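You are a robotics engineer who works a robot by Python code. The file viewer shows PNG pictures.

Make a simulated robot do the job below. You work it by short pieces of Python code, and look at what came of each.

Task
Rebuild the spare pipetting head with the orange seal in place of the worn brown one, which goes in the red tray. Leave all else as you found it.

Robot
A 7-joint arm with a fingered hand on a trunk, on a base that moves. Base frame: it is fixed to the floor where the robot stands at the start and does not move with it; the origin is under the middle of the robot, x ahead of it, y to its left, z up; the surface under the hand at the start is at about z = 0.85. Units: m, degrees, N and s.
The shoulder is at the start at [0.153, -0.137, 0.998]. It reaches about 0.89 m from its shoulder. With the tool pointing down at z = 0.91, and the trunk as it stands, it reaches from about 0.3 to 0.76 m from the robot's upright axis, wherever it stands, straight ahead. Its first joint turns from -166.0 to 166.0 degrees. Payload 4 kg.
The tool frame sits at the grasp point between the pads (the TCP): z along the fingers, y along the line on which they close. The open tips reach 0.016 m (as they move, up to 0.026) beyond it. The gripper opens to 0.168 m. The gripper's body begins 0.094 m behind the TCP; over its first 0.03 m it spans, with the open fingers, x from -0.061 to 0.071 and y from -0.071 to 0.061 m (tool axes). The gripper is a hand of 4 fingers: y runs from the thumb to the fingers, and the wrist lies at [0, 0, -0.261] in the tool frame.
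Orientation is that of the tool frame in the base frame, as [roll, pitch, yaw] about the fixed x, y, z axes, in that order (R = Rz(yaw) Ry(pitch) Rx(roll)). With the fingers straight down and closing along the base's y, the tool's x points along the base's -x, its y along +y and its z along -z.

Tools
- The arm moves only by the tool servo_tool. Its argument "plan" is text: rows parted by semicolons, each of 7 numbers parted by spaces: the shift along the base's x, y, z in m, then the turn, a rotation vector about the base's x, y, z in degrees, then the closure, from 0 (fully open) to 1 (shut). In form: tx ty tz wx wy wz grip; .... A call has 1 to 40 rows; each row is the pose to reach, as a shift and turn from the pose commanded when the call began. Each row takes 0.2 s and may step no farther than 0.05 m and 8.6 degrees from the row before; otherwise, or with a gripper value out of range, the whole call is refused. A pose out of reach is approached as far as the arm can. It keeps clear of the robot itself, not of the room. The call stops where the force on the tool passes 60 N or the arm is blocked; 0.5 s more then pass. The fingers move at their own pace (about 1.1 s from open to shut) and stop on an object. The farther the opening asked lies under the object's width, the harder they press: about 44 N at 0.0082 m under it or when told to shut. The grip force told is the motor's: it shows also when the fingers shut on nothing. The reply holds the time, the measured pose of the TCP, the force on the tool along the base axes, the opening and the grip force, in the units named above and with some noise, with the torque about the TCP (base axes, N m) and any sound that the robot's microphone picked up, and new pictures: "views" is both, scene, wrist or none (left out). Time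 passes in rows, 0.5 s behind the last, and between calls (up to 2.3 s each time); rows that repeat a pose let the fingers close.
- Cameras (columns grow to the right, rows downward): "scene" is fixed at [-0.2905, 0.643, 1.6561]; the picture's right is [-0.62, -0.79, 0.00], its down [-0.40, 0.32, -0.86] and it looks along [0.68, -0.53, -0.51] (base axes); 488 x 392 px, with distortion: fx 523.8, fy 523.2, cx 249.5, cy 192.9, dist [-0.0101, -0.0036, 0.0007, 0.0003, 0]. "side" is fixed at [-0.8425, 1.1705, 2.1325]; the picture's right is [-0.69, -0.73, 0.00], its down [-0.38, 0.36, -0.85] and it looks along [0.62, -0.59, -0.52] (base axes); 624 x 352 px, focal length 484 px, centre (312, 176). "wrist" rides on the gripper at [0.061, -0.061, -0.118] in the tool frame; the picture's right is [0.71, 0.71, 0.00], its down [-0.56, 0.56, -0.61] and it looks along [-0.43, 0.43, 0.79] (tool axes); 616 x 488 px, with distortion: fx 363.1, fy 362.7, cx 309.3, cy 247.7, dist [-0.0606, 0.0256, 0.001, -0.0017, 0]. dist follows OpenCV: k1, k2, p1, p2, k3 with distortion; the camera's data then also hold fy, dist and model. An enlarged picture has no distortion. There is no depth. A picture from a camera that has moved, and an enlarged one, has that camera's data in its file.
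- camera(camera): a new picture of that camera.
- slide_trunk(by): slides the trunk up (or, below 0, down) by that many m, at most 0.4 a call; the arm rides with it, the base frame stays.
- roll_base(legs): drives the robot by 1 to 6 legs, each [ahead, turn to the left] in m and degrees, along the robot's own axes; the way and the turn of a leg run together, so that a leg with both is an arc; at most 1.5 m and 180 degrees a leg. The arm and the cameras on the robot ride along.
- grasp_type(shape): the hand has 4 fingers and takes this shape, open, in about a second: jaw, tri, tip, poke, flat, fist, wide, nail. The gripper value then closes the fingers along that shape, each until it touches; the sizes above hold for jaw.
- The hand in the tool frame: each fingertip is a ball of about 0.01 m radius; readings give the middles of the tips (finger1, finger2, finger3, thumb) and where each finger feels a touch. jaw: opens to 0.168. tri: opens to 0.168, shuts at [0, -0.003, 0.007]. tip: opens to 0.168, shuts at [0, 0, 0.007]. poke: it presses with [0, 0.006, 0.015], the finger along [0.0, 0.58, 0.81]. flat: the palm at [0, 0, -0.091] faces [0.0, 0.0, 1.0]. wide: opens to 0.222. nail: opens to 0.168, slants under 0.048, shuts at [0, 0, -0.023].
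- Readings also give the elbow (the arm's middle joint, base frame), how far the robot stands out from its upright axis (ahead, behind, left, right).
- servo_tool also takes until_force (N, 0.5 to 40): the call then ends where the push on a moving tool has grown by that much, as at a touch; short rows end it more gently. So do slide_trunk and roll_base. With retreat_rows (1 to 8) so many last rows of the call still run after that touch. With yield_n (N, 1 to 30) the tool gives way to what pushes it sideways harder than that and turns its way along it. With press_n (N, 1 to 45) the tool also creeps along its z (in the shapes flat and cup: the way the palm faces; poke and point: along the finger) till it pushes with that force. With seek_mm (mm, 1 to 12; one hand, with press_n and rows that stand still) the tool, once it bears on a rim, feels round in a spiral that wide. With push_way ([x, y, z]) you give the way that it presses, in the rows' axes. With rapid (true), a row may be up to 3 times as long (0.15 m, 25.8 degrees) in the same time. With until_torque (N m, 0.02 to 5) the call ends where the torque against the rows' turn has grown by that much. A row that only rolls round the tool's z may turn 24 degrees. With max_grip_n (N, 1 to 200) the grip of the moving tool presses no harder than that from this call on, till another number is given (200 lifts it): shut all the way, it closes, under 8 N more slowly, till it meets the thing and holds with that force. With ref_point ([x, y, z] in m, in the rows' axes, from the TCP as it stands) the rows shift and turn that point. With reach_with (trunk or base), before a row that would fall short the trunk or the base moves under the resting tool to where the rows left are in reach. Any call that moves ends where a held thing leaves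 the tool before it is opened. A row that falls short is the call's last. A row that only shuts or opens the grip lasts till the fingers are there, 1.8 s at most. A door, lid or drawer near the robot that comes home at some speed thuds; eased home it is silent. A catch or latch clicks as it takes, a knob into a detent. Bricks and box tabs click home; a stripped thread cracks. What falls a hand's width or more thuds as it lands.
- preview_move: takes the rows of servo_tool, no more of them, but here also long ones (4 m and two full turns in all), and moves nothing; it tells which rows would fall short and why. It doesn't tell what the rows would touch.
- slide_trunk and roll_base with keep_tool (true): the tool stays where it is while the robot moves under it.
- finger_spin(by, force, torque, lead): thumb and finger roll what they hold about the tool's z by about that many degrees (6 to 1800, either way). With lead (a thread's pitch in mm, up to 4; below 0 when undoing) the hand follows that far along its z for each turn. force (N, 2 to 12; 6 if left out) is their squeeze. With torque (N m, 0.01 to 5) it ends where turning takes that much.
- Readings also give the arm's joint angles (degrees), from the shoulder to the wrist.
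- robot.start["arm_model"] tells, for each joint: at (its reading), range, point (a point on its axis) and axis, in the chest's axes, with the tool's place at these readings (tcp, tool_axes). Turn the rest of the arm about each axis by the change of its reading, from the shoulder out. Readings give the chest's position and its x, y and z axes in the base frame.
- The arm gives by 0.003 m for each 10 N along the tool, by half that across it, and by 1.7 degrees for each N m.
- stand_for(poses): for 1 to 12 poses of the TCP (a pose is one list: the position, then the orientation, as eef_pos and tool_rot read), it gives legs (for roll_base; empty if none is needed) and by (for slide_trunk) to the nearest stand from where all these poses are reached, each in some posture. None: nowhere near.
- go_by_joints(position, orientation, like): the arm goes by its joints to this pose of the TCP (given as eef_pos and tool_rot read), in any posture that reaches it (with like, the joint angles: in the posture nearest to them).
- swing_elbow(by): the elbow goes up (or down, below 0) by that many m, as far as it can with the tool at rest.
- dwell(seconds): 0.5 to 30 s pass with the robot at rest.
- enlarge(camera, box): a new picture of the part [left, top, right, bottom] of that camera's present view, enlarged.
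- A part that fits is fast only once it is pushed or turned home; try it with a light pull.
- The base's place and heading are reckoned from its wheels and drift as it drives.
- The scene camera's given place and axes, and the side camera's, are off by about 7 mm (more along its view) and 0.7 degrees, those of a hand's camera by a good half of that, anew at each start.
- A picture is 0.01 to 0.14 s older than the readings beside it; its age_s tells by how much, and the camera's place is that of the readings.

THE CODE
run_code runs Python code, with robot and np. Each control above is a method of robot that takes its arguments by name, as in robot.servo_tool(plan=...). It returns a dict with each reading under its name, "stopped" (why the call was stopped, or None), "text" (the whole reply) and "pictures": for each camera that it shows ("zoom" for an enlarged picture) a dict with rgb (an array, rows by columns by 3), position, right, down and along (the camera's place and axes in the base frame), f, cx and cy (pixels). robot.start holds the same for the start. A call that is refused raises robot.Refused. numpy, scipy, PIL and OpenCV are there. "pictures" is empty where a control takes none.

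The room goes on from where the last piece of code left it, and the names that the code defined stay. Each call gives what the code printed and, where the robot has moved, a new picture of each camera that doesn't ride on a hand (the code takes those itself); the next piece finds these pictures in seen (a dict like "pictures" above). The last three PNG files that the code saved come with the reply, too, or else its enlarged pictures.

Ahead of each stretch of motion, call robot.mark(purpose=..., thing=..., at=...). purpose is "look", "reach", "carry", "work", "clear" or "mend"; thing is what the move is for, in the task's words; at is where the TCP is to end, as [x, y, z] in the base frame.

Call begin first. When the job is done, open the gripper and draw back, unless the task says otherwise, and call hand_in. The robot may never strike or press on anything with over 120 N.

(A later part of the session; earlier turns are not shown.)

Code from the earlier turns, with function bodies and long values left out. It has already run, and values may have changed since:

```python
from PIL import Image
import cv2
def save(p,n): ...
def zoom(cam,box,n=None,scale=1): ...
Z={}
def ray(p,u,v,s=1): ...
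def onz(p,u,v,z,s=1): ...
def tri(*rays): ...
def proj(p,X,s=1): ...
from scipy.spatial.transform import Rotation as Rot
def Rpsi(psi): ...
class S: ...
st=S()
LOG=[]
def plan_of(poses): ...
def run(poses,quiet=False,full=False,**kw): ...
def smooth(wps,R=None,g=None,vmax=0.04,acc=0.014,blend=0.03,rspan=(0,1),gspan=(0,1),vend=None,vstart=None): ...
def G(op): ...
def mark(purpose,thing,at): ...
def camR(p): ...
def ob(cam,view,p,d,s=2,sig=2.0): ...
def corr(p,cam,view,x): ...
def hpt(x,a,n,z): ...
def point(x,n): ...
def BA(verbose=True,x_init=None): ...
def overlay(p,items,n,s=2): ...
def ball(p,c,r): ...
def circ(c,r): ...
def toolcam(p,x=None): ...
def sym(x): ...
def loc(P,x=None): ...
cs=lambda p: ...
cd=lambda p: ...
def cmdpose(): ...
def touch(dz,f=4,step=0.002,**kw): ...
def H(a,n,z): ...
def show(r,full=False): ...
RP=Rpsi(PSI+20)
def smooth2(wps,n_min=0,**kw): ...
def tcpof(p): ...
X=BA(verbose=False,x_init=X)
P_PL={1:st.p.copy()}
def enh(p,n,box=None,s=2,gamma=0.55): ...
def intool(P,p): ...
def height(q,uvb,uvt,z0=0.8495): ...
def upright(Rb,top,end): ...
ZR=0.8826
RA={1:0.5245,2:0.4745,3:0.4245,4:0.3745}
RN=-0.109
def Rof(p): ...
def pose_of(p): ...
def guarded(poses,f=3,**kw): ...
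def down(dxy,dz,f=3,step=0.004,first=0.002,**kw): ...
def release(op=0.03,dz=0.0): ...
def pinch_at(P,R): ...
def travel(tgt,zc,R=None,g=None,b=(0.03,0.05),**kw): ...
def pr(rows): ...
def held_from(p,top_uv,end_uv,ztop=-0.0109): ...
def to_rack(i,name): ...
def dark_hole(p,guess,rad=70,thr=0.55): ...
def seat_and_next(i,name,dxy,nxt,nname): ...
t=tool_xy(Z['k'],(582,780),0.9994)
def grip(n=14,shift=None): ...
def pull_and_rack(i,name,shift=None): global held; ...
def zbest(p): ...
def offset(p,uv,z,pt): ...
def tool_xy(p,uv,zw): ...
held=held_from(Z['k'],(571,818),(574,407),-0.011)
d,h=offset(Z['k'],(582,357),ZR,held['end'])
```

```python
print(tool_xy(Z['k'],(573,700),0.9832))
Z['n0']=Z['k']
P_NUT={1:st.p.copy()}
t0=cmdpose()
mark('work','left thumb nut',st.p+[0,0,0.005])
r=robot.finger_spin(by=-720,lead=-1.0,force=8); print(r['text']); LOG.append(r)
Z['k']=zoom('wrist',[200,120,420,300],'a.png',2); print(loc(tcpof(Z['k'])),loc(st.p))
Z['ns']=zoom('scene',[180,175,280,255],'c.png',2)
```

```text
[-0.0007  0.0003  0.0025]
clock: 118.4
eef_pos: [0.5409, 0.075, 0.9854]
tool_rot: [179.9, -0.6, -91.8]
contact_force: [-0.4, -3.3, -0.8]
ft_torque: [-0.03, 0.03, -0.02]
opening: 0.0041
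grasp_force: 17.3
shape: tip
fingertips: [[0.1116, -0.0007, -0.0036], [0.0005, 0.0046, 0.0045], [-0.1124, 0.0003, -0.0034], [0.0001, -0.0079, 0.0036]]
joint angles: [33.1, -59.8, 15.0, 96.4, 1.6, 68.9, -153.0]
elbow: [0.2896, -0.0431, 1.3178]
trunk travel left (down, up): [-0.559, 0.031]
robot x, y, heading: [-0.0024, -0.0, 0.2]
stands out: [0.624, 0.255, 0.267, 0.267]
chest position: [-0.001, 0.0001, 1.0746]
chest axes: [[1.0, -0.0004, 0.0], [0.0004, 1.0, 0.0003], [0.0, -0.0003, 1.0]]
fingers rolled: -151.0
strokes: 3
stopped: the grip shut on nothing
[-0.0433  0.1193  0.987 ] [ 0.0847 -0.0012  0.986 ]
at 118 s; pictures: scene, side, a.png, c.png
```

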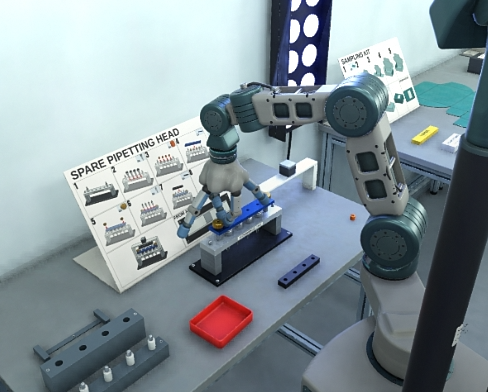

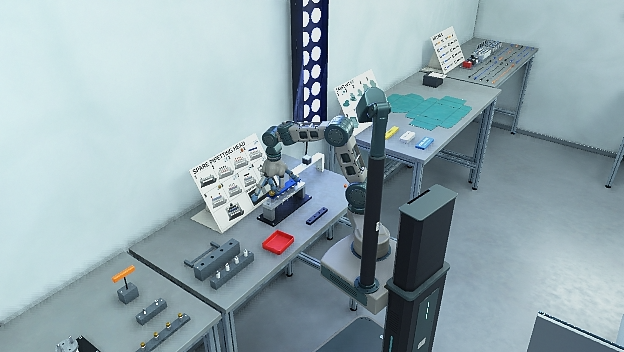

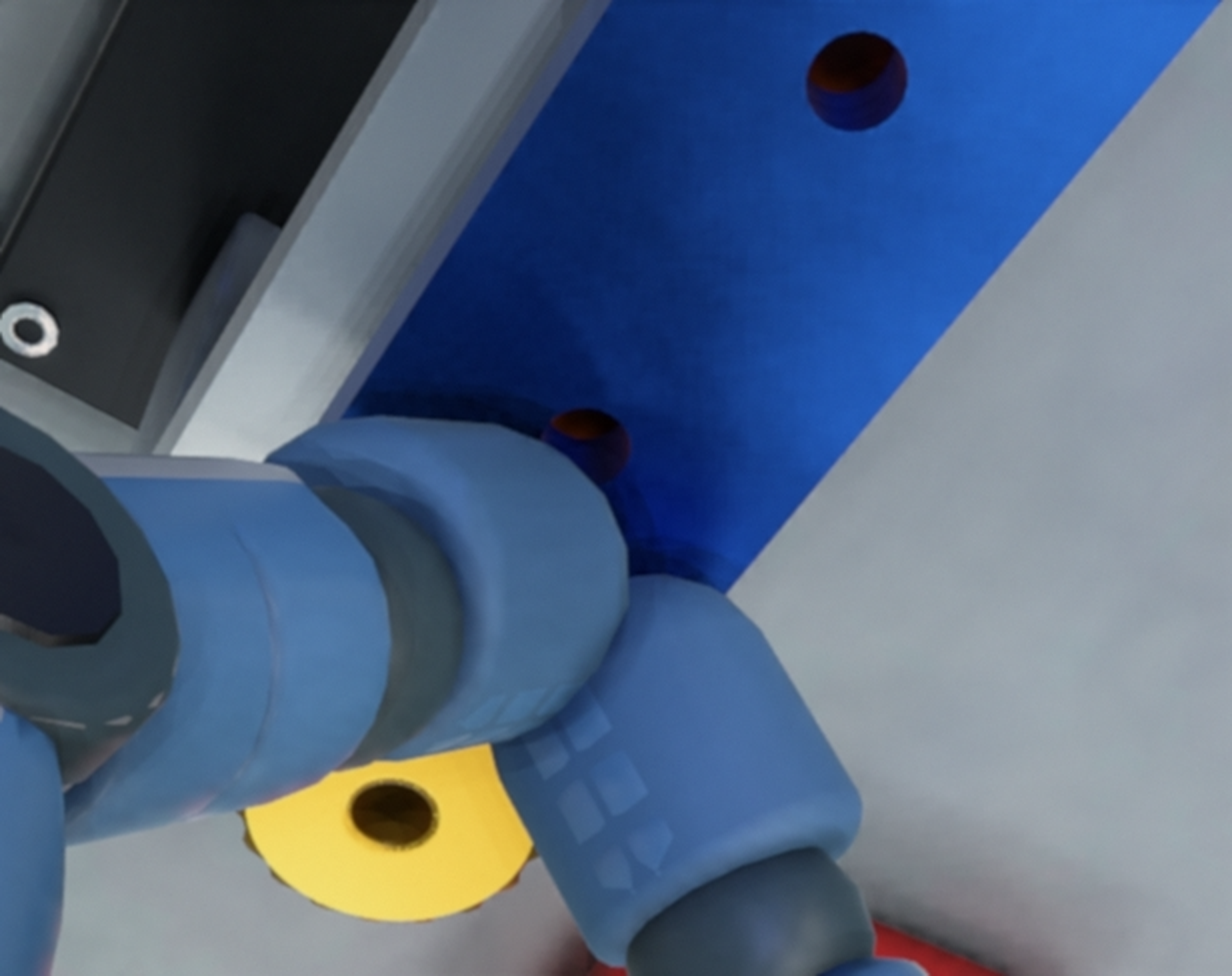

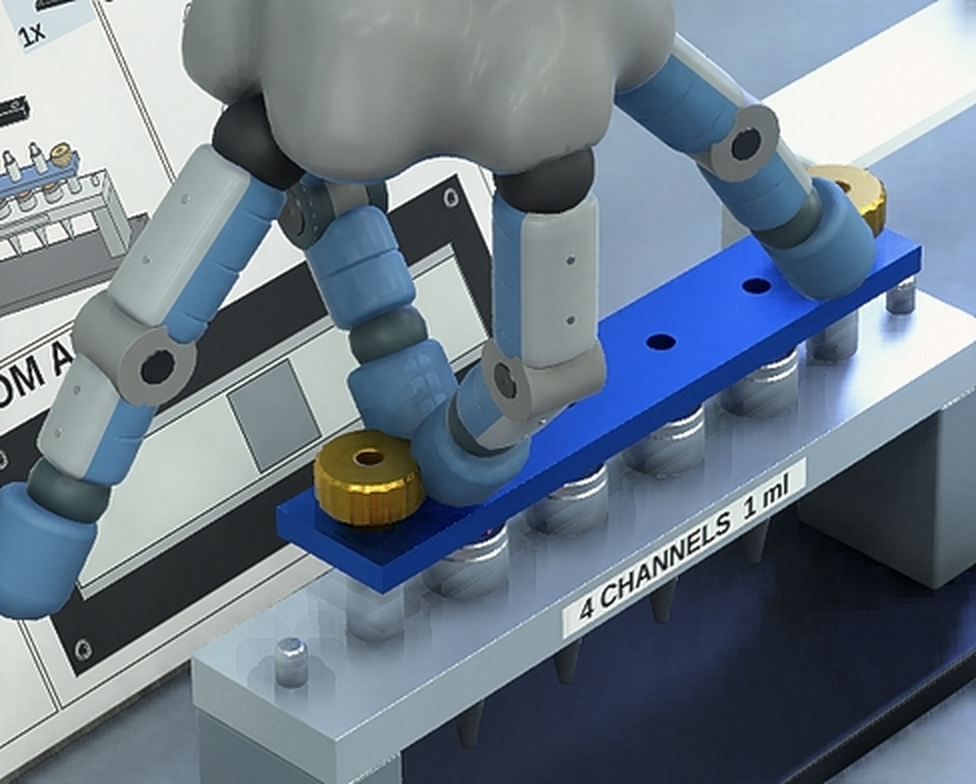

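```python
t1=cmdpose(); print(t0.mean(0),t1.mean(0)); print(t1)
p=zoom('scene',[195,175,290,255])
a=Z['s7']['rgb'][195:285,65:175]; b=p['rgb'][195:285,65:175]
up=lambda x:cv2.resize(x,None,fx=6,fy=6,interpolation=cv2.INTER_CUBIC)
Image.fromarray(np.hstack([up(a),up(b)])).save('a.png')
def shift_of(A,B,box):
    x0,y0,x1,y1=box; f=lambda I:cv2.resize(cv2.cvtColor(I,cv2.COLOR_RGB2GRAY),None,fx=8,fy=8,interpolation=cv2.INTER_CUBIC)
    T=f(A[y0:y1,x0:x1]); I=f(B[y0-6:y1+6,x0-6:x1+6]); m=cv2.matchTemplate(I,T,cv2.TM_CCOEFF_NORMED); _,v,_,l=cv2.minMaxLoc(m); return (np.array(l)-48)/8,v
print('nut',shift_of(Z['s7']['rgb'],p['rgb'],(92,212,135,240)),'plate corner',shift_of(Z['s7']['rgb'],p['rgb'],(70,245,100,280)),'dowel',shift_of(Z['s7']['rgb'],p['rgb'],(70,312,100,350)),'card',shift_of(Z['s7']['rgb'],p['rgb'],(150,85,178,110)))
s=robot.camera(camera='scene')['pictures']['scene']; s0=robot.start['pictures']['scene']
print('card title',shift_of(s0['rgb'],s['rgb'],(70,140,150,190)))
save(robot.camera(camera='wrist')['pictures']['wrist'],'b.png')
```

```text
[0.5447 0.0955 0.9885] [0.543  0.0775 0.9867]
[[ 0.5388 -0.0344  0.9912]
 [ 0.538   0.0776  0.9832]
 [ 0.545   0.1896  0.989 ]
 [ 0.55    0.0772  0.9832]]
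nut (array([-0.125,  0.125]), 0.725171685218811) plate corner (array([ 0.125, -0.125]), 0.9898666143417358) dowel (array([0., 0.]), 0.9858402609825134) card (array([0., 0.]), 0.9990854263305664)
card title (array([0., 0.]), 0.9981013536453247)
at 118 s; pictures: scene, side, a.png, b.png
```

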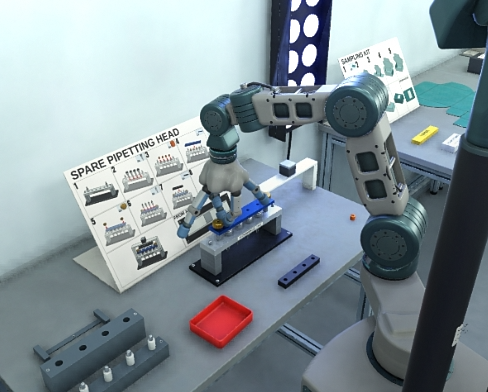

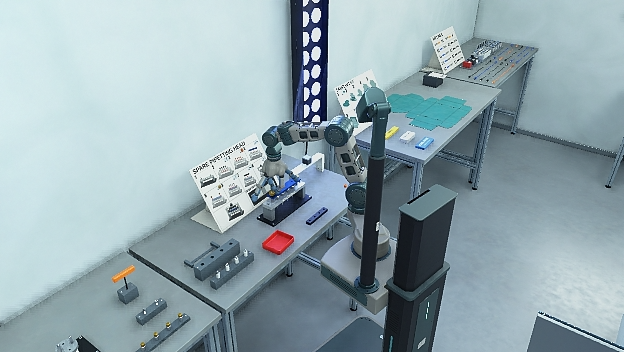

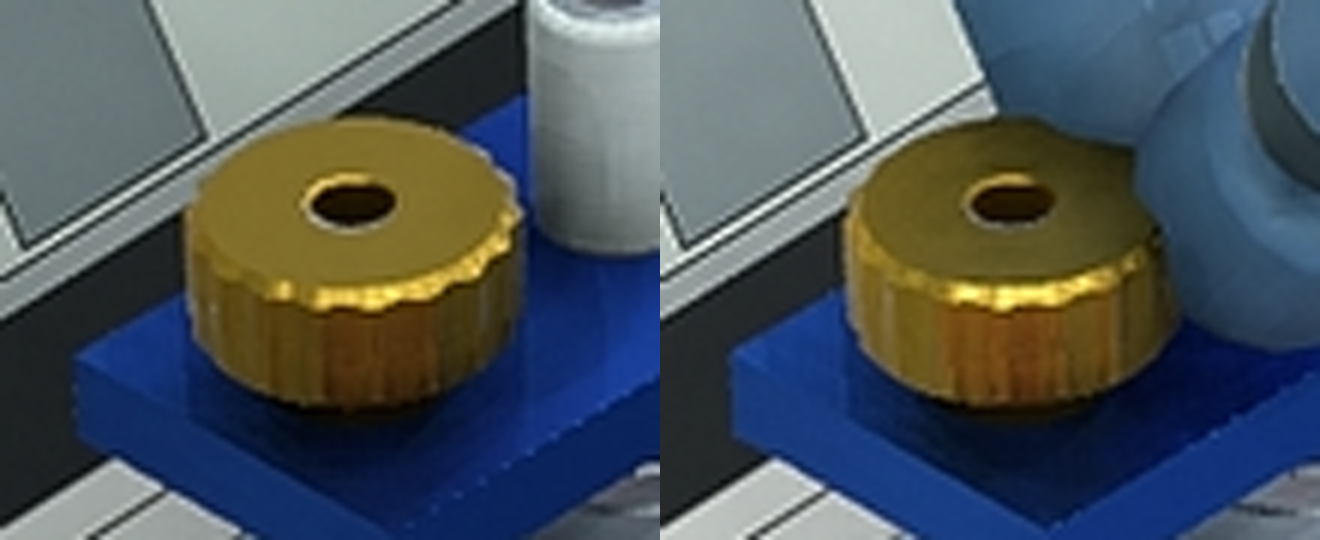

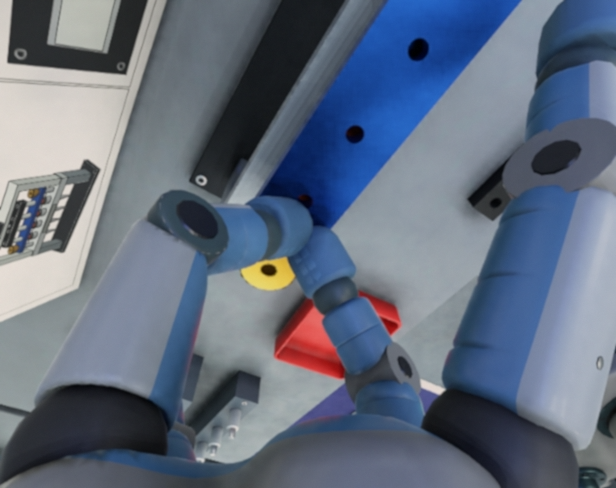

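```python
def resync():
    """commanded pose from the preview's fingertips and the read fingertips"""
    B=cmdpose(); A=np.array(LOG[-1]['fingertips'])
    rot,_=Rot.align_vectors(B-B.mean(0),A-A.mean(0)); R=rot.as_matrix()
    return B.mean(0)-R@A.mean(0),R
st.R=Rot.from_euler('xyz',LOG[-1]['tool_rot'],degrees=True).as_matrix(); st.g=1.0
st.p=t1.mean(0)-st.R@np.mean(LOG[-1]['fingertips'],0); print(st.p,loc(st.p))
mark('mend','left thumb nut',st.p+[0,0,0.035])
p0=st.p.copy()
r=run([(p0+[0,-0.002,0.004],st.R,G(0.004)),(p0+[0,-0.002,0.016],st.R,G(0.004)),(p0+[0,0,0.030],st.R,G(0.02)),(p0+[0,0.003,0.036],st.R,G(0.05))],max_grip_n=14)
r=robot.grasp_type(shape='jaw'); st.g=0; show(r)
p,R=resync(); print(p,st.p,Rot.from_matrix(R).as_euler('xyz',degrees=True))
```

```text
[0.542  0.0775 0.9869] [ 0.0677 -0.0063  0.9869]
cmd [0.542  0.0805 1.0229] | clock=119.7 eef_pos=[0.5421, 0.0817, 1.0225] tool_rot=[-180.0, -0.6, -91.7] contact_force=[0.0, -0.2, 0.8] ft_torque=[-0.01, 0.02, 0.02] opening=0.0495 grasp_force=0.0 fingertips=[[0.1236, 0.0002, -0.0116], [0.0004, 0.0337, 0.0065], [-0.1239, -0.0003, -0.0115], [-0.0002, -0.0344, 0.007]]
cmd [0.542  0.0805 1.0229] | clock=120.6 eef_pos=[0.5419, 0.0815, 1.0226] tool_rot=[-180.0, -0.6, -91.7] contact_force=[0.0, -0.4, -0.1] ft_torque=[0.01, 0.0, 0.0] opening=0.1677 grasp_force=0.0 fingertips=[[0.0947, 0.0002, 0.0062], [-0.0003, 0.092, 0.0069], [-0.095, 0.0003, 0.0059], [0.0, -0.0929, 0.0077]]
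[0.5421 0.0804 1.0234] [0.542  0.0805 1.0229] [-179.753    -0.6943  -91.5597]
at 121 s; pictures: scene, side
```

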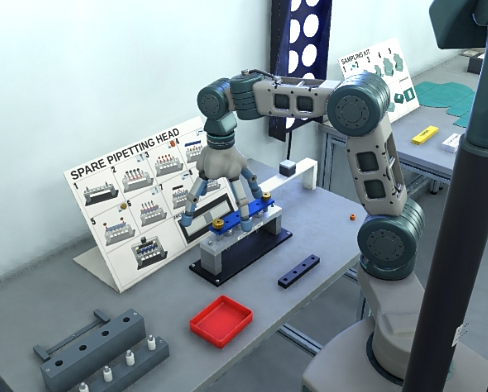

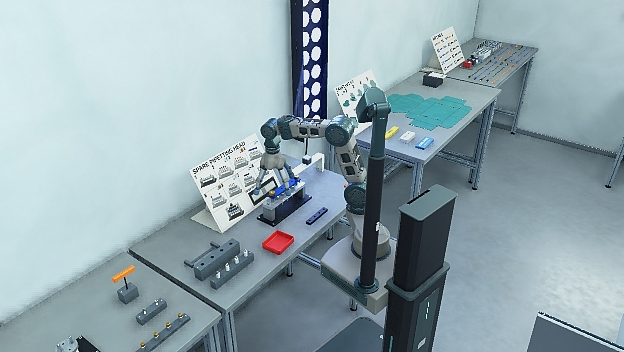

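```python
st.p=np.array([0.5421,0.0804,1.0232]); st.R=Rot.from_euler('xyz',[-179.9,-0.63,-91.65],degrees=True).as_matrix()
def roll_rows(deg,dz=0.0,g=None,vmax=22,acc=12):
    """turn about the tool's own z; deg>0 is counter-clockwise seen from above"""
    L=abs(deg); ss=np.linspace(0,L,1001); sm=(ss[1:]+ss[:-1])/2
    v=np.minimum(vmax,np.minimum(np.sqrt(2*acc*sm),np.sqrt(2*acc*(L-sm)))); t=np.r_[0,np.cumsum(np.diff(ss)/v)]; n=int(np.ceil(t[-1]))
    out=[]
    for k in range(1,n+1):
        a=np.interp(k/n*t[-1],t,ss)
        out.append((st.p+[0,0,dz*a/L],st.R@Rot.from_euler('z',-np.sign(deg)*a,degrees=True).as_matrix(),st.g if g is None else g))
    return out
tgt=hpt(X,0.0841,-0.0005,0.9865)
mark('mend','left thumb nut',tgt)
rows=[(st.p,st.R@Rot.from_euler('z',a,degrees=True).as_matrix(),G(0.046)) for a in (8,26,48,70,90,105)]
sv=(st.p.copy(),st.R.copy(),st.g); st.R,st.g=rows[-1][1],rows[-1][2]
rows+=smooth([np.r_[tgt[:2],1.012],tgt],R=RP,blend=0.008,rspan=(0,0.7),vend=0.004)
st.p,st.R,st.g=sv
print(len(rows),robot.preview_move(plan=plan_of(rows))['text'][:60])
r=run(rows,full=True)
Z['k']=zoom('wrist',[200,120,420,300],'a.png',2); print(loc(pose_of(Z['k'])[0]),loc(st.p),Rot.from_matrix(Rof(Z['k'])@RP.T).as_rotvec(degrees=True))
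Z['ns']=zoom('scene',[195,175,290,255],'c.png',2)
```

```text
16 every row is in reach
fingertips at the last pose, as now be
clock: 124.1
eef_pos: [0.5451, 0.0945, 0.9851]
tool_rot: [-179.9, 0.0, 120.0]
contact_force: [0.6, -0.5, -0.7]
ft_torque: [-0.05, -0.06, 0.0]
opening: 0.0464
grasp_force: 0.1
shape: jaw
fingertips: [[0.0326, -0.0007, 0.0068], [-0.0004, 0.0333, 0.0074], [-0.0323, 0.0005, 0.0077], [0.0, -0.0332, 0.007]]
joint angles: [19.8, -44.3, 10.8, 102.1, 0.0, 67.2, -5.5]
elbow: [0.2933, -0.0207, 1.3238]
joints allow a turn about the tool's z of: [190.0, -170.0]
trunk travel left (down, up): [-0.559, 0.031]
robot x, y, heading: [-0.0024, -0.0, 0.2]
stands out: [0.62, 0.255, 0.267, 0.267]
chest position: [-0.0008, 0.0005, 1.0747]
chest axes: [[1.0, 0.0, -0.0002], [0.0, 1.0, -0.0001], [0.0002, 0.0001, 1.0]]
[0.0844 0.0003 0.9861] [ 0.0841 -0.0005  0.9865] [-0.0738  0.1496  0.056 ]
at 124 s; pictures: scene, side, a.png, c.png
```

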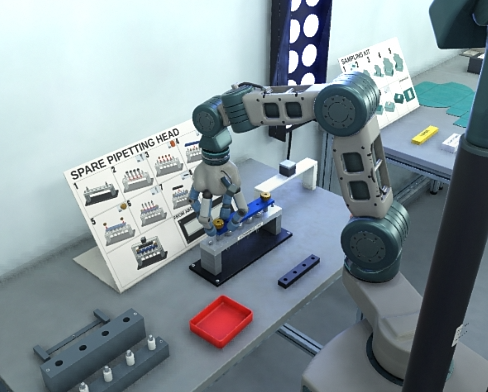

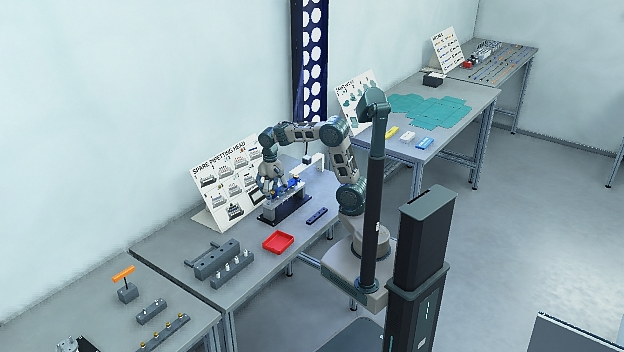

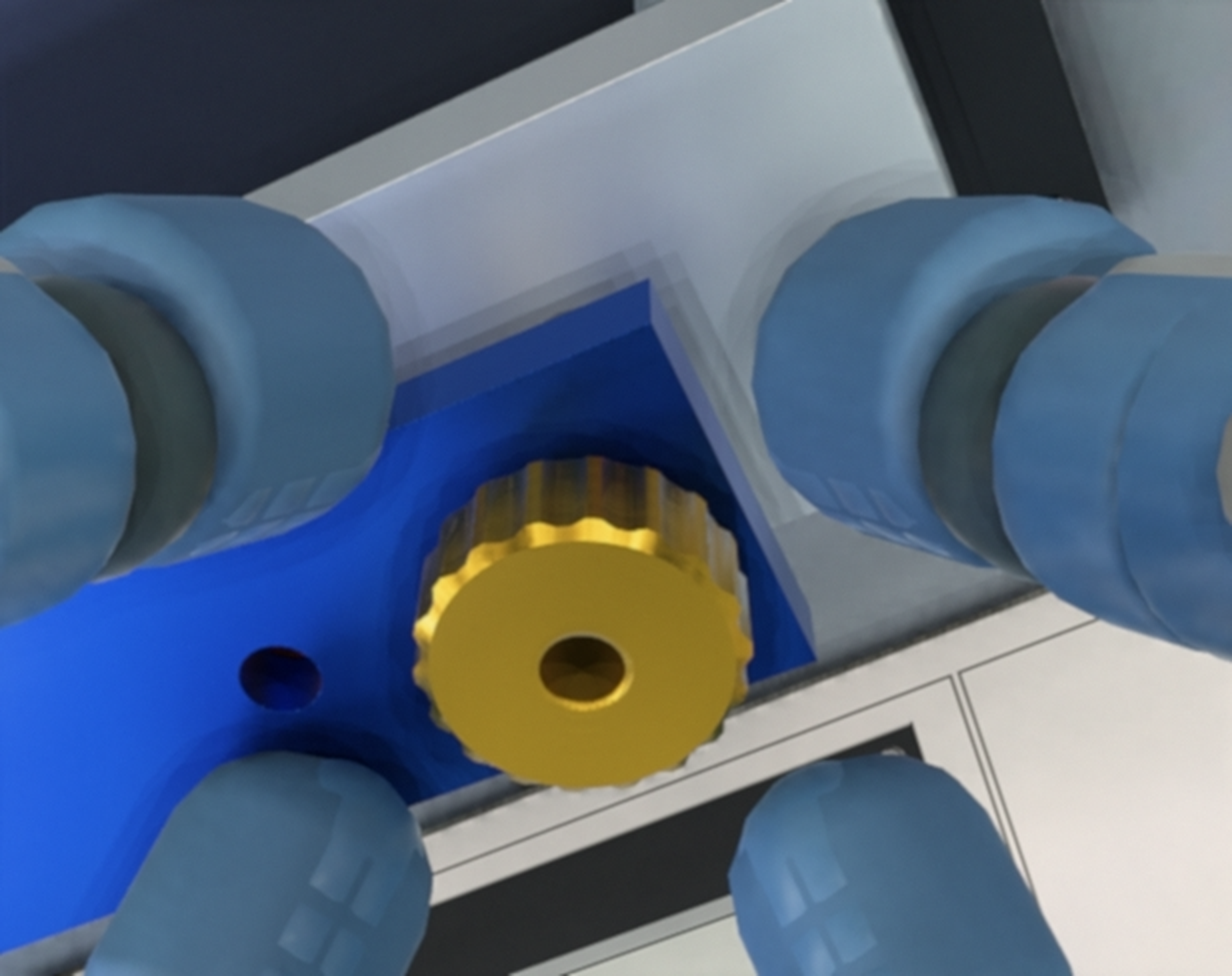

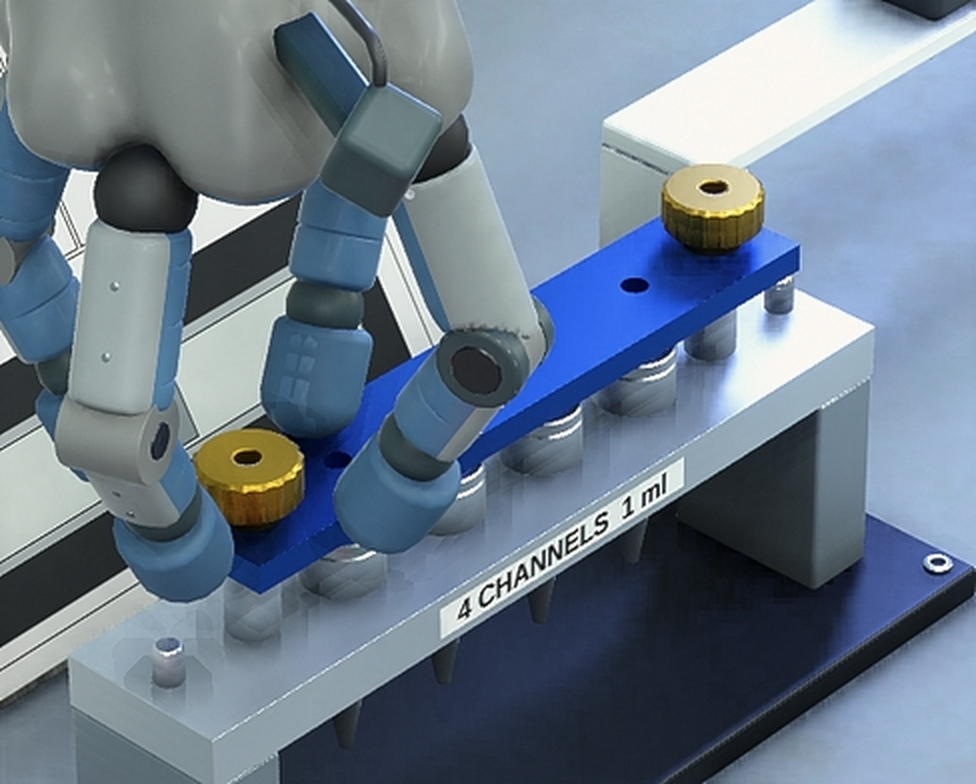

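```python
t=tool_xy(Z['k'],(584,672),0.9832); print(t)
mark('work','left thumb nut',st.p+[0,0,0.012])
r=grip(20,(t[0]*0.8,t[1]*0.8)); P_NUT={1:st.p.copy()}
Z['ng']=zoom('wrist',[200,120,420,300],'a.png',2)
r=guarded([(st.p+[0,0,0.002*k],st.R,1.0) for k in range(1,8)],f=10)
Z['k']=zoom('wrist',[200,120,420,300],'b.png',2)
Z['ns']=zoom('scene',[195,175,290,255],'c.png',2)
```

```text
[ 0.0017 -0.0009  0.0028]
cmd [0.5436 0.0955 0.9865] | clock=126.0 eef_pos=[0.5444, 0.0952, 0.9856] tool_rot=[179.8, 0.0, 120.0] contact_force=[0.1, 0.7, -0.1] ft_torque=[0.1, -0.07, -0.01] opening=0.0206 grasp_force=15.1 fingertips=[[0.0194, -0.0001, 0.0061], [0.0004, 0.0201, 0.0068], [-0.0196, -0.0004, 0.006], [0.0004, -0.0191, 0.0064]] touch=[[0.0126, -0.0001, 0.0061], [0.0027, 0.0165, 0.0119], [-0.0127, 0.0001, 0.0063], [0.0002, -0.0128, 0.006]]
cmd [0.543  0.0955 0.9873] | clock=127.4 eef_pos=[0.5445, 0.0952, 0.9859] tool_rot=[179.8, 0.0, 120.1] contact_force=[-0.8, -1.0, 0.4] ft_torque=[0.09, -0.08, 0.04] opening=0.0206 grasp_force=20.4 fingertips=[[0.0194, -0.0001, 0.0061], [0.0001, 0.018, 0.0072], [-0.0197, -0.0001, 0.0063], [0.0004, -0.0191, 0.0064]] touch=[[0.0126, -0.0001, 0.0061], [0.0019, 0.013, 0.0081], [-0.0134, 0.0001, 0.006], [0.0004, -0.0129, 0.0058]]
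    stopped in row 4: the force on the tool changed by as much as was asked; the commanded pose now lies on the row's line, as far along as the tool got
at 127 s; pictures: scene, side, a.png, b.png, c.png
```

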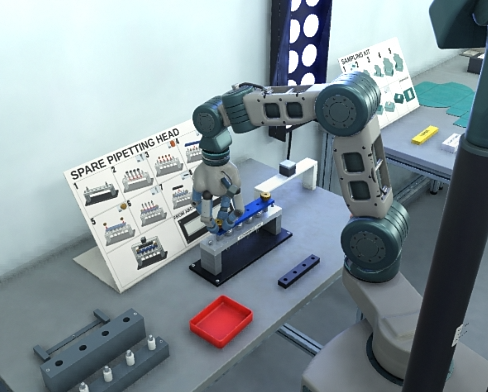

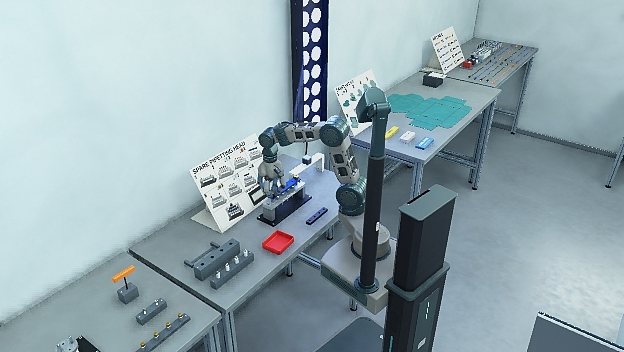

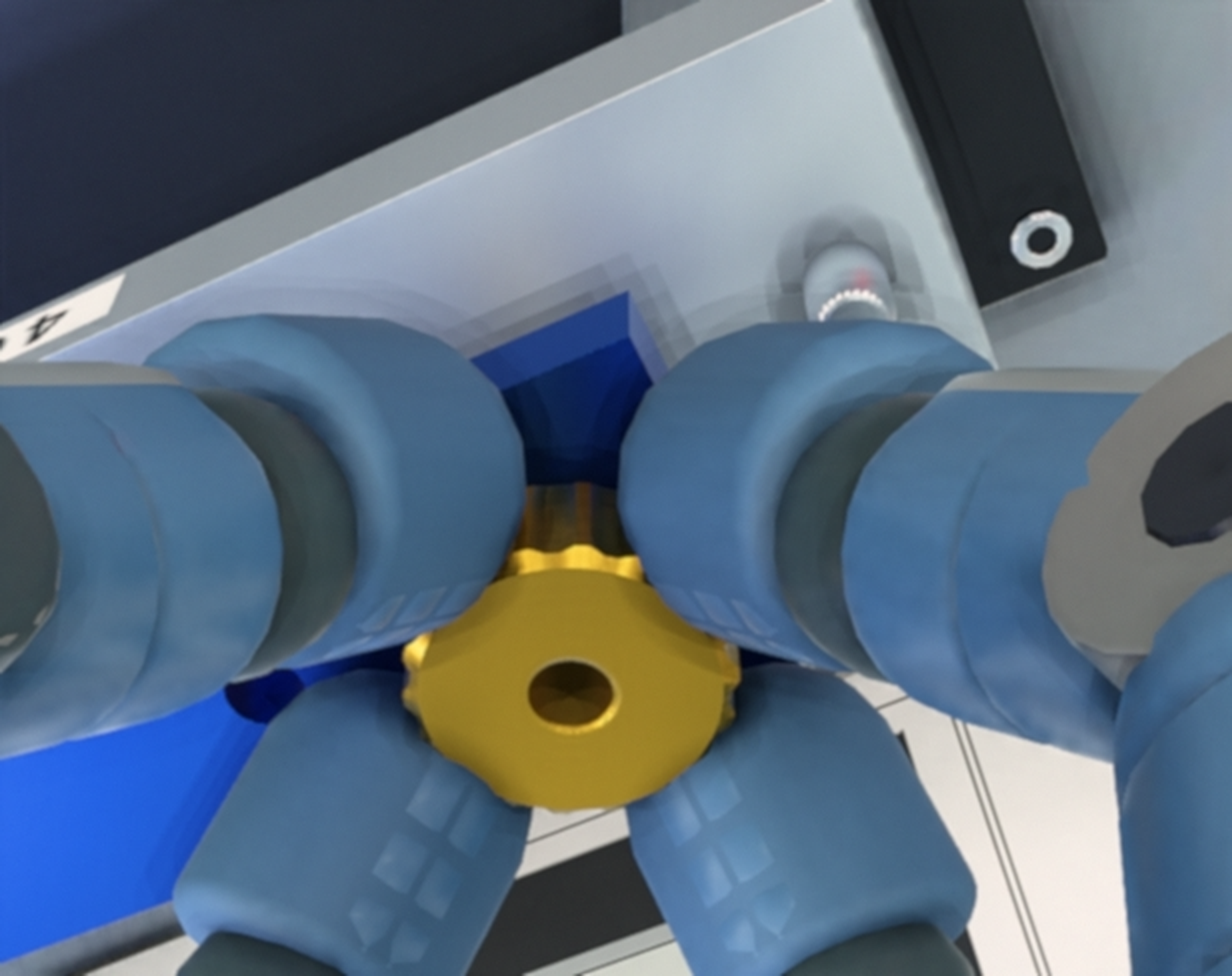

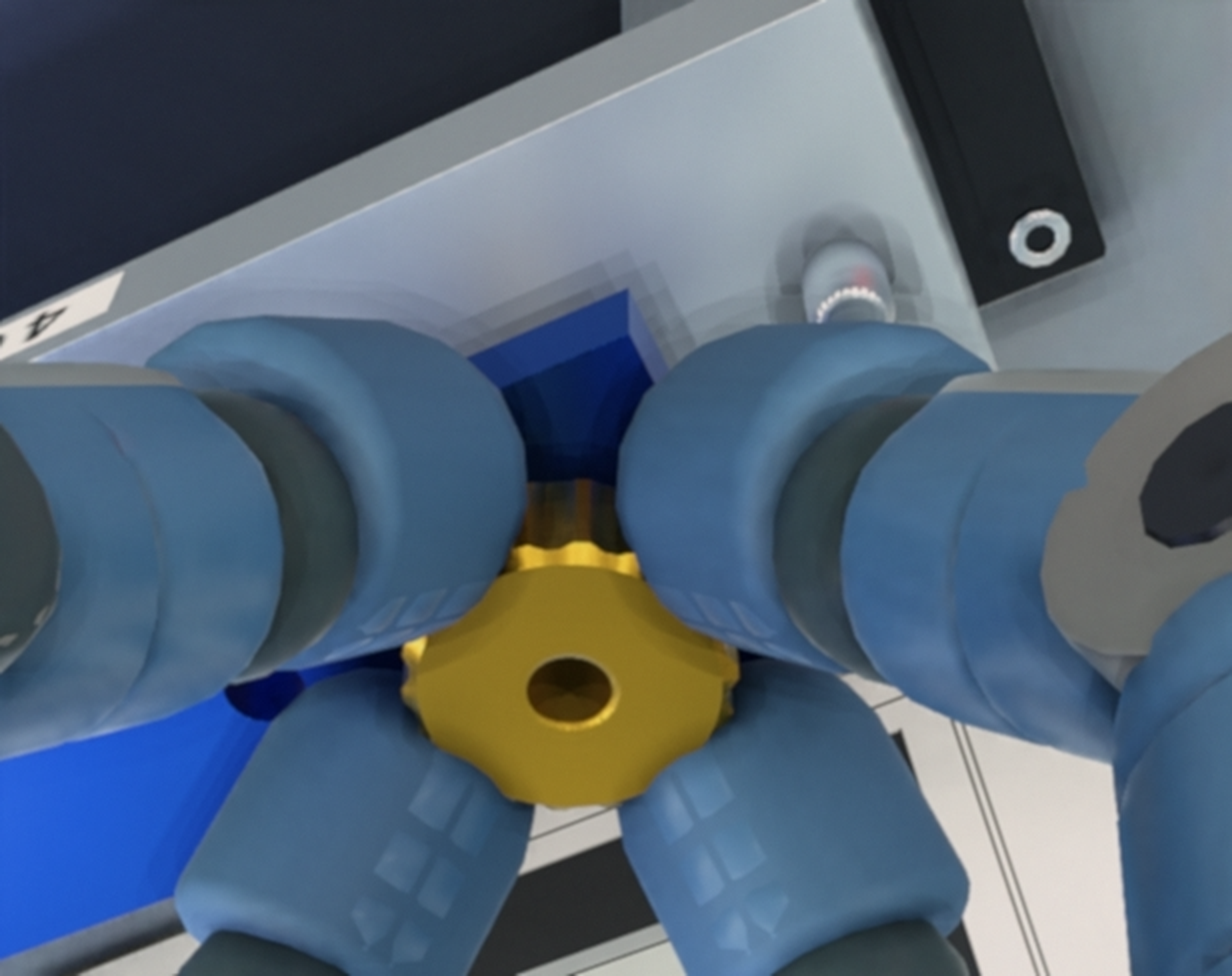

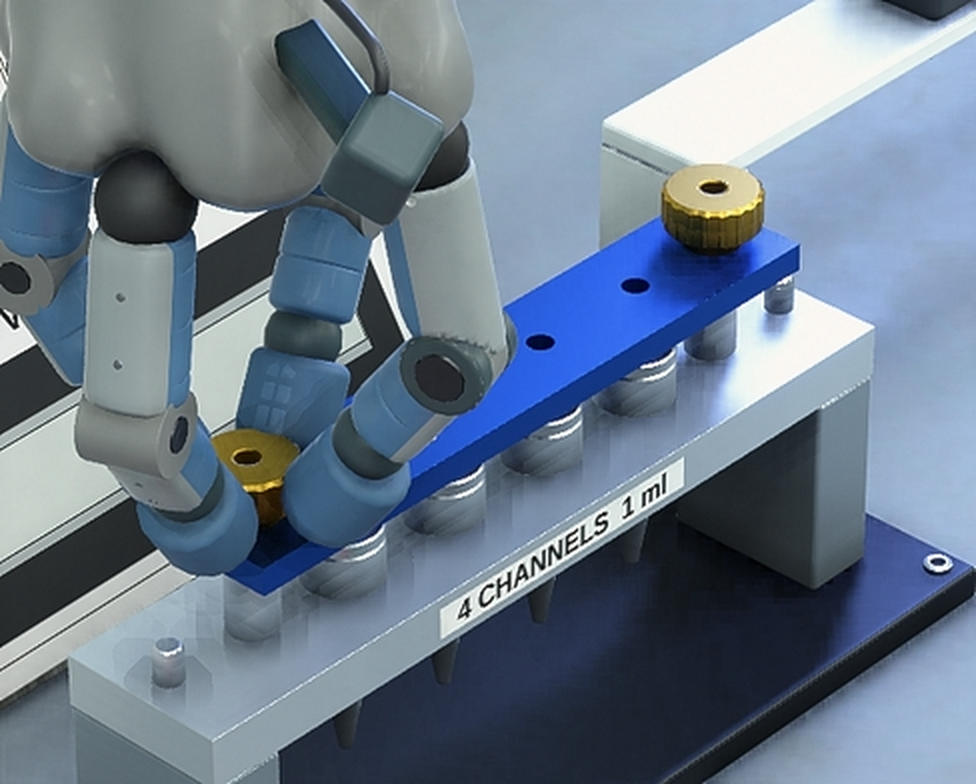

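```python
def yaw_of(r): return r['tool_rot'][2]
def turn(deg,dz,tq=None,**kw):
    p0,R0_=st.p.copy(),st.R.copy(); y0=yaw_of(LOG[-1])
    rows=roll_rows(deg,dz,**kw)
    r=run(rows,quiet=True,**({'until_torque':tq} if tq else {}))
    if r['stopped']:
        st.p,st.R=resync_roll(p0,R0_,deg,dz)
    show(r); print('   joints',r['joint angles']); return r
def resync_roll(p0,R0_,deg,dz):
    B=cmdpose(); A=np.array(LOG[-1]['fingertips'])
    Rm=Rot.from_euler('xyz',LOG[-1]['tool_rot'],degrees=True).as_matrix()
    # commanded yaw from the preview's tips, at the tilt it had
    a=A-A.mean(0); b=(B-B.mean(0))@R0_
    ang=np.arctan2((a[:,0]*b[:,1]-a[:,1]*b[:,0]).sum(),(a[:,:2]*b[:,:2]).sum())
    R=R0_@Rot.from_euler('z',ang).as_matrix()
    print('   commanded turn',-np.degrees(ang),'measured',-Rot.from_matrix(R0_.T@Rm).as_rotvec(degrees=True)[2])
    return B.mean(0)-R@A.mean(0),R
mark('work','left thumb nut',st.p)
r=turn(130,0.0003,tq=0.6,vmax=15,acc=5)
Z['k']=zoom('wrist',[200,120,420,300],'b.png',2)
Z['ns2']=zoom('scene',[195,175,290,255],'c.png',2)
print(shift_of(Z['s7']['rgb'],Z['ns2']['rgb'],(112,220,135,237)))
```

```text
cmd [0.543  0.0955 0.9876] | clock=130.2 eef_pos=[0.5431, 0.0959, 0.9859] tool_rot=[179.7, 0.1, -110.0] contact_force=[-0.2, -0.2, -1.4] ft_torque=[0.05, 0.05, -0.05] opening=0.021 grasp_force=20.9 fingertips=[[0.0194, -0.0001, 0.0061], [-0.0002, 0.0192, 0.0072], [-0.0197, -0.0001, 0.0063], [0.0004, -0.0191, 0.0064]] touch=[[0.0121, -0.0007, 0.0059], [0.0003, 0.0129, 0.0072], [-0.0128, 0.0003, 0.0056], [0.0008, -0.013, 0.0056]]
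   joints [29.0, -56.1, 14.8, 96.7, -0.7, 68.5, -132.3]
(array([-0.125, -0.875]), 0.3294598162174225)
at 130 s; pictures: scene, side, b.png, c.png
```

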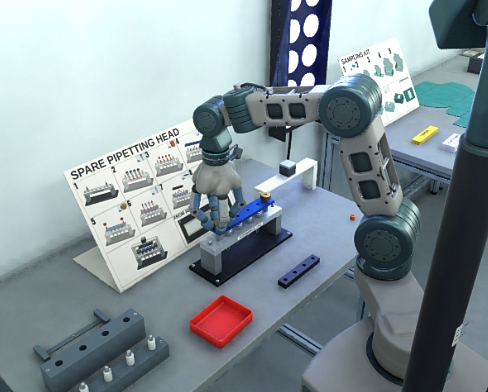

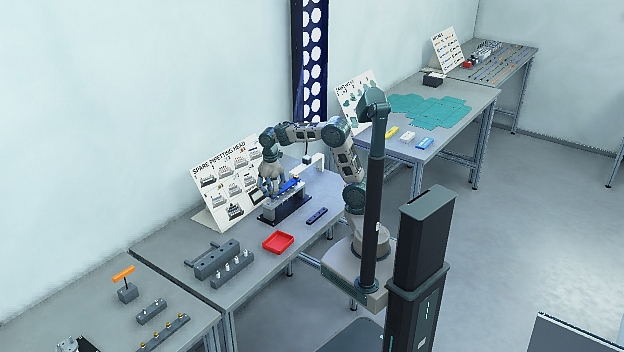

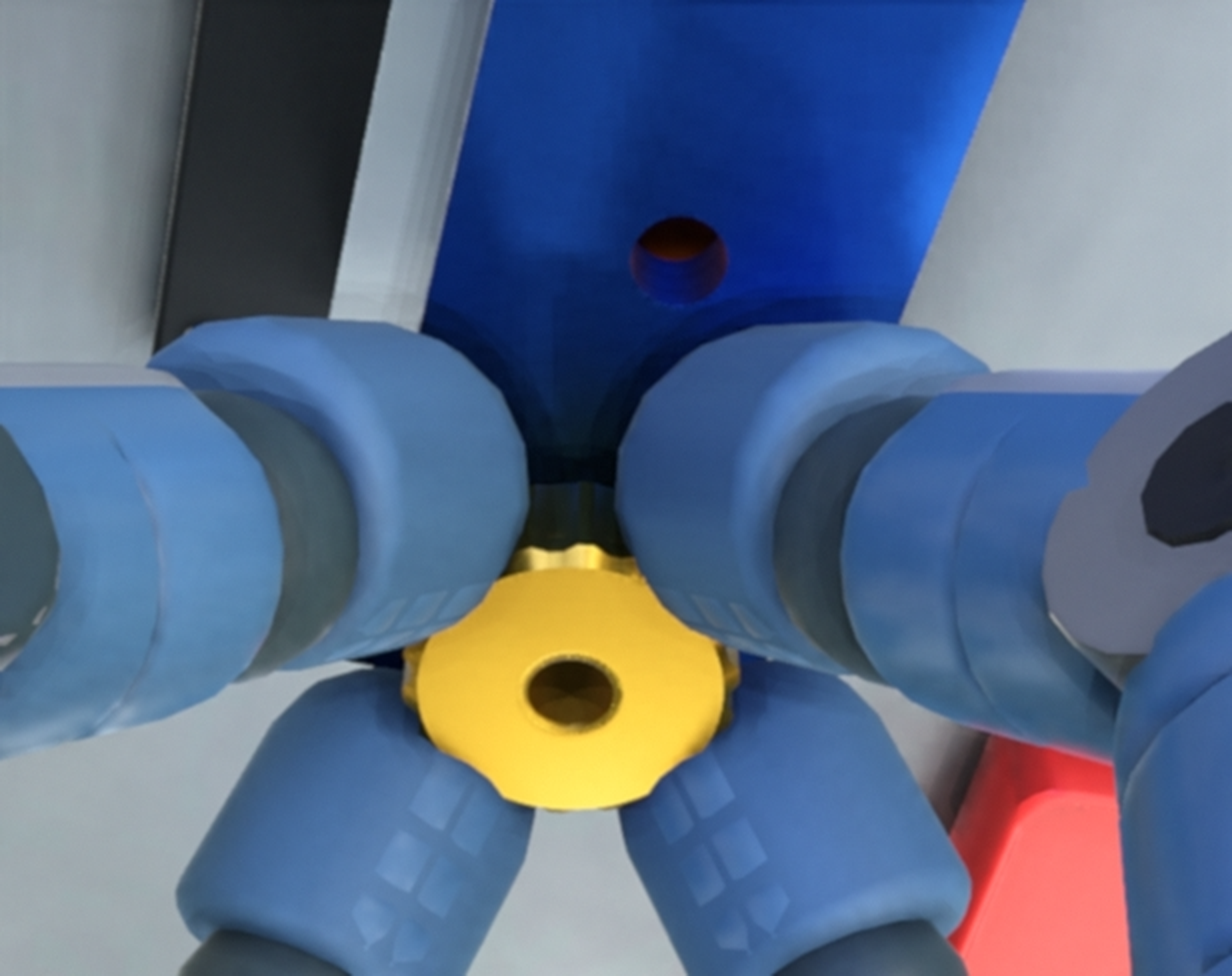

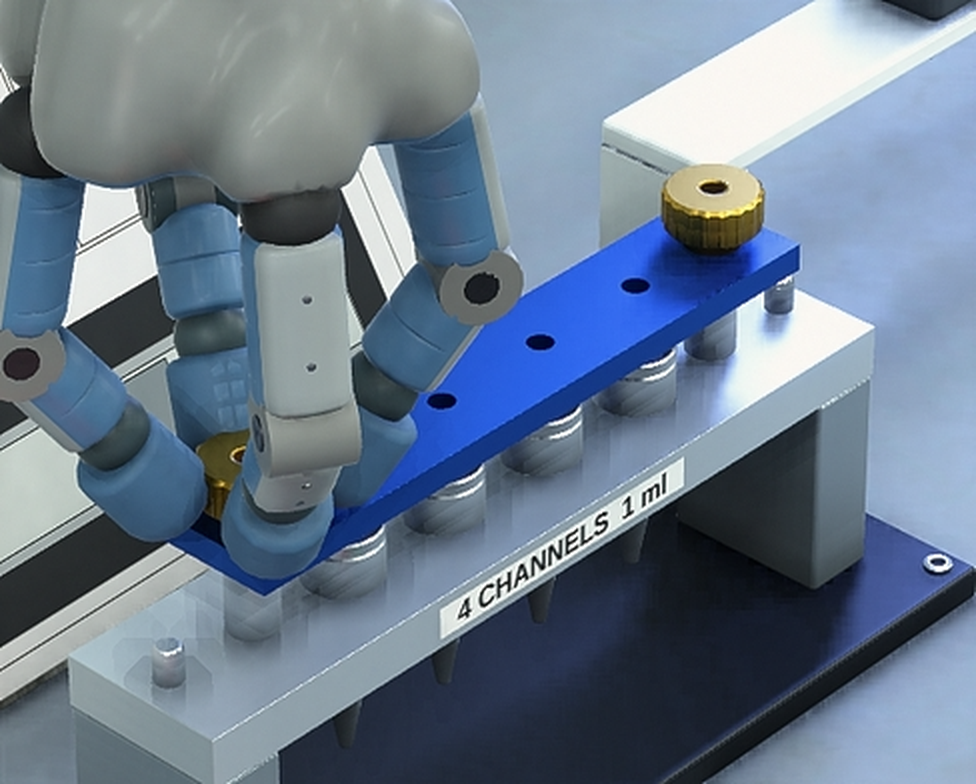

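```python
def crops(pics,box,n='a.png',k=8):
    x0,y0,x1,y1=box
    Image.fromarray(np.hstack([cv2.resize(p['rgb'][y0:y1,x0:x1],None,fx=k,fy=k,interpolation=cv2.INTER_CUBIC) for p in pics])).save(n)
crops([Z['s7'],Z['ns'],Z['ns2']],(90,205,140,270))
print(shift_of(Z['s7']['rgb'],Z['ns2']['rgb'],(102,219,121,236)),shift_of(Z['s7']['rgb'],Z['ns']['rgb'],(112,219,135,236)))
q=cs(Z['s7']); print(proj(q,[hpt(X,0.0841,0,0.9832),hpt(X,0.0841,0,0.9842)]))
```

```text
(array([ 0.   , -0.875]), 0.6801955103874207) (array([ 0.   , -0.125]), 0.9604208469390869)
[[123.5012 228.112 ]
 [123.4445 226.3588]]
at 130 s; pictures: a.png
```

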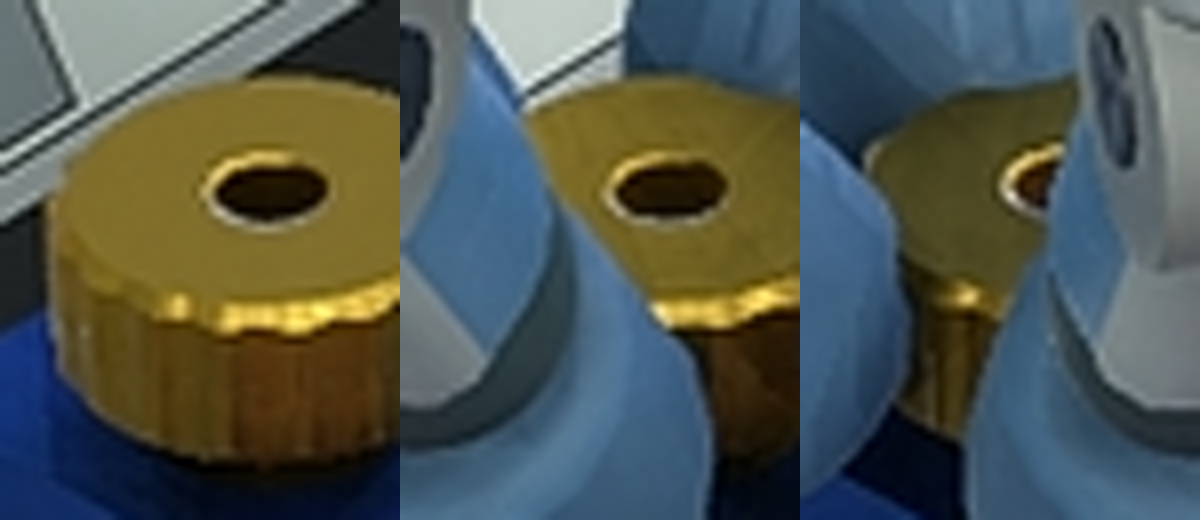

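```python
NUTXY={1:hpt(X,0.0841,0,0)[:2]-[0.0012,-0.0003]}
print(st.p,NUTXY)
def rewind(deg,z,xy=None,n=20,op=0.037):
    p=np.r_[st.p[:2] if xy is None else xy,z]
    sv=(st.p.copy(),st.R.copy(),st.g)
    rows=[]
    if np.linalg.norm(p-st.p)>1e-5: rows.append((p,st.R,st.g))
    rows.append((p,st.R,G(op))); st.p=p; st.g=G(op)
    rows+=roll_rows(deg,vmax=23.5,acc=14); rows.append((p,rows[-1][1],1.0))
    st.p,st.R,st.g=sv
    # turns are given as rotation vectors: keep them unwrapped
    return runu(rows,max_grip_n=n)
def plan_of(poses):
    rows=[]; prev=np.zeros(3)
    for p,R,g in poses:
        w=Rot.from_matrix(R@st.R.T).as_rotvec(degrees=True); a=np.linalg.norm(w)
        if a>1e-6:
            c=[w,w*(a-360)/a]; w=min(c,key=lambda v:np.linalg.norm(v-prev))
        prev=w; d=p-st.p
        rows.append(' '.join(f'{x:.5f}' for x in [*d,*w,min(1,max(0,g))]))
    return '; '.join(rows)
runu=run
test=roll_rows(-275,vmax=23.5,acc=14); print(plan_of(test)); print(robot.preview_move(plan=plan_of(test))['text'])
```

```text
[0.543  0.0955 0.9876] {1: array([0.5442, 0.095 ])}
0.00000 0.00000 0.00000 0.00000 0.00000 -7.10060 1.00000; 0.00000 0.00000 0.00000 0.00000 0.00000 -26.20396 1.00000; 0.00000 0.00000 0.00000 0.00000 0.00000 -48.46317 1.00000; 0.00000 0.00000 0.00000 0.00000 0.00000 -70.72238 1.00000; 0.00000 0.00000 0.00000 -0.00000 -0.00000 -92.98158 1.00000; 0.00000 0.00000 0.00000 -0.00000 -0.00000 -115.24079 1.00000; 0.00000 0.00000 0.00000 -0.00000 -0.00000 -137.50000 1.00000; 0.00000 0.00000 0.00000 -0.00000 -0.00000 -159.75921 1.00000; 0.00000 0.00000 0.00000 -0.00000 -0.00000 -182.01842 1.00000; 0.00000 0.00000 0.00000 -0.00000 -0.00000 -204.27762 1.00000; 0.00000 0.00000 0.00000 -0.00000 -0.00000 -226.53683 1.00000; 0.00000 0.00000 0.00000 -0.00000 -0.00000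 -248.79604 1.00000; 0.00000 0.00000 0.00000 -0.00000 -0.00000 -267.89940 1.00000; 0.00000 0.00000 0.00000 -0.00000 -0.00000 -275.00000 1.00000
every row is in reach
fingertips at the last pose, as now bent (base frame): [[0.561, 0.088, 0.981], [0.535, 0.078, 0.98], [0.526, 0.104, 0.981], [0.551, 0.113, 0.981]]
at 130 s; pictures: scene, side
```

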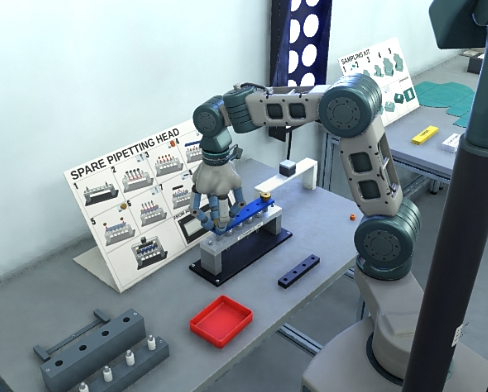

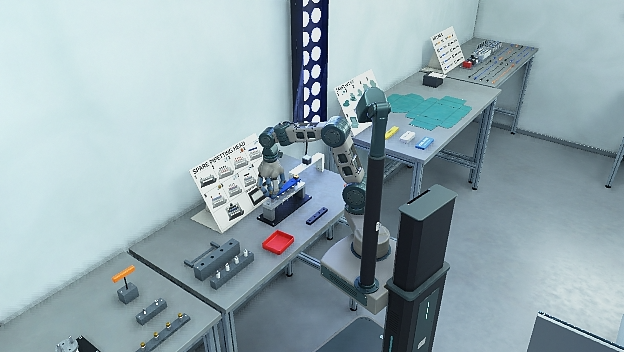

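```python
def nut_state(i,tag='c.png'):
    p=zoom('scene',[195,175,290,255],tag,2); return p
r=rewind(-270,0.9876); print('   joints',r['joint angles'])
if r['grasp_force']>10 and r['opening']>0.018:
    r=turn(270,0.00075+0.0015,tq=0.6,vmax=20,acc=8)
Z['k']=zoom('wrist',[200,120,420,300],'b.png',2)
Z['ns3']=nut_state(1)
print(shift_of(Z['s7']['rgb'],Z['ns3']['rgb'],(102,219,121,236)))
```

```text
cmd [0.543  0.0955 0.9876] | clock=135.8 eef_pos=[0.5432, 0.0956, 0.9868] tool_rot=[-179.8, 0.1, -19.8] contact_force=[0.8, 0.2, -1.0] ft_torque=[-0.01, -0.01, 0.03] opening=0.0205 grasp_force=20.6 fingertips=[[0.0194, -0.0001, 0.0061], [-0.0004, 0.0195, 0.0063], [-0.0197, -0.0001, 0.0063], [-0.0005, -0.0178, 0.0064]] touch=[[0.013, 0.0008, 0.0059], [0.0, 0.0127, 0.0052], [-0.0119, -0.0003, 0.0063], [-0.0001, -0.0115, 0.0066]]
   joints [3.0, -21.0, 5.0, 109.3, -0.4, 65.8, 128.2]
cmd [0.543  0.0955 0.9899] | clock=139.4 eef_pos=[0.5439, 0.0945, 0.9883] tool_rot=[-179.9, 0.3, -109.7] contact_force=[2.2, -1.4, -1.5] ft_torque=[-0.01, -0.01, -0.05] opening=0.0205 grasp_force=20.1 fingertips=[[0.0194, -0.0001, 0.0061], [-0.0004, 0.0195, 0.0063], [-0.0197, -0.0001, 0.0063], [-0.0005, -0.0178, 0.0064]] touch=[[0.0126, -0.0003, 0.0064], [-0.0005, 0.0128, 0.0066], [-0.0121, 0.0, 0.0066], [0.0002, -0.0126, 0.006]]
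   joints [29.0, -56.4, 14.5, 96.9, -0.3, 68.3, -132.7]
(array([-0.25, -2.  ]), 0.5658596754074097)
at 139 s; pictures: scene, side, b.png, c.png
```

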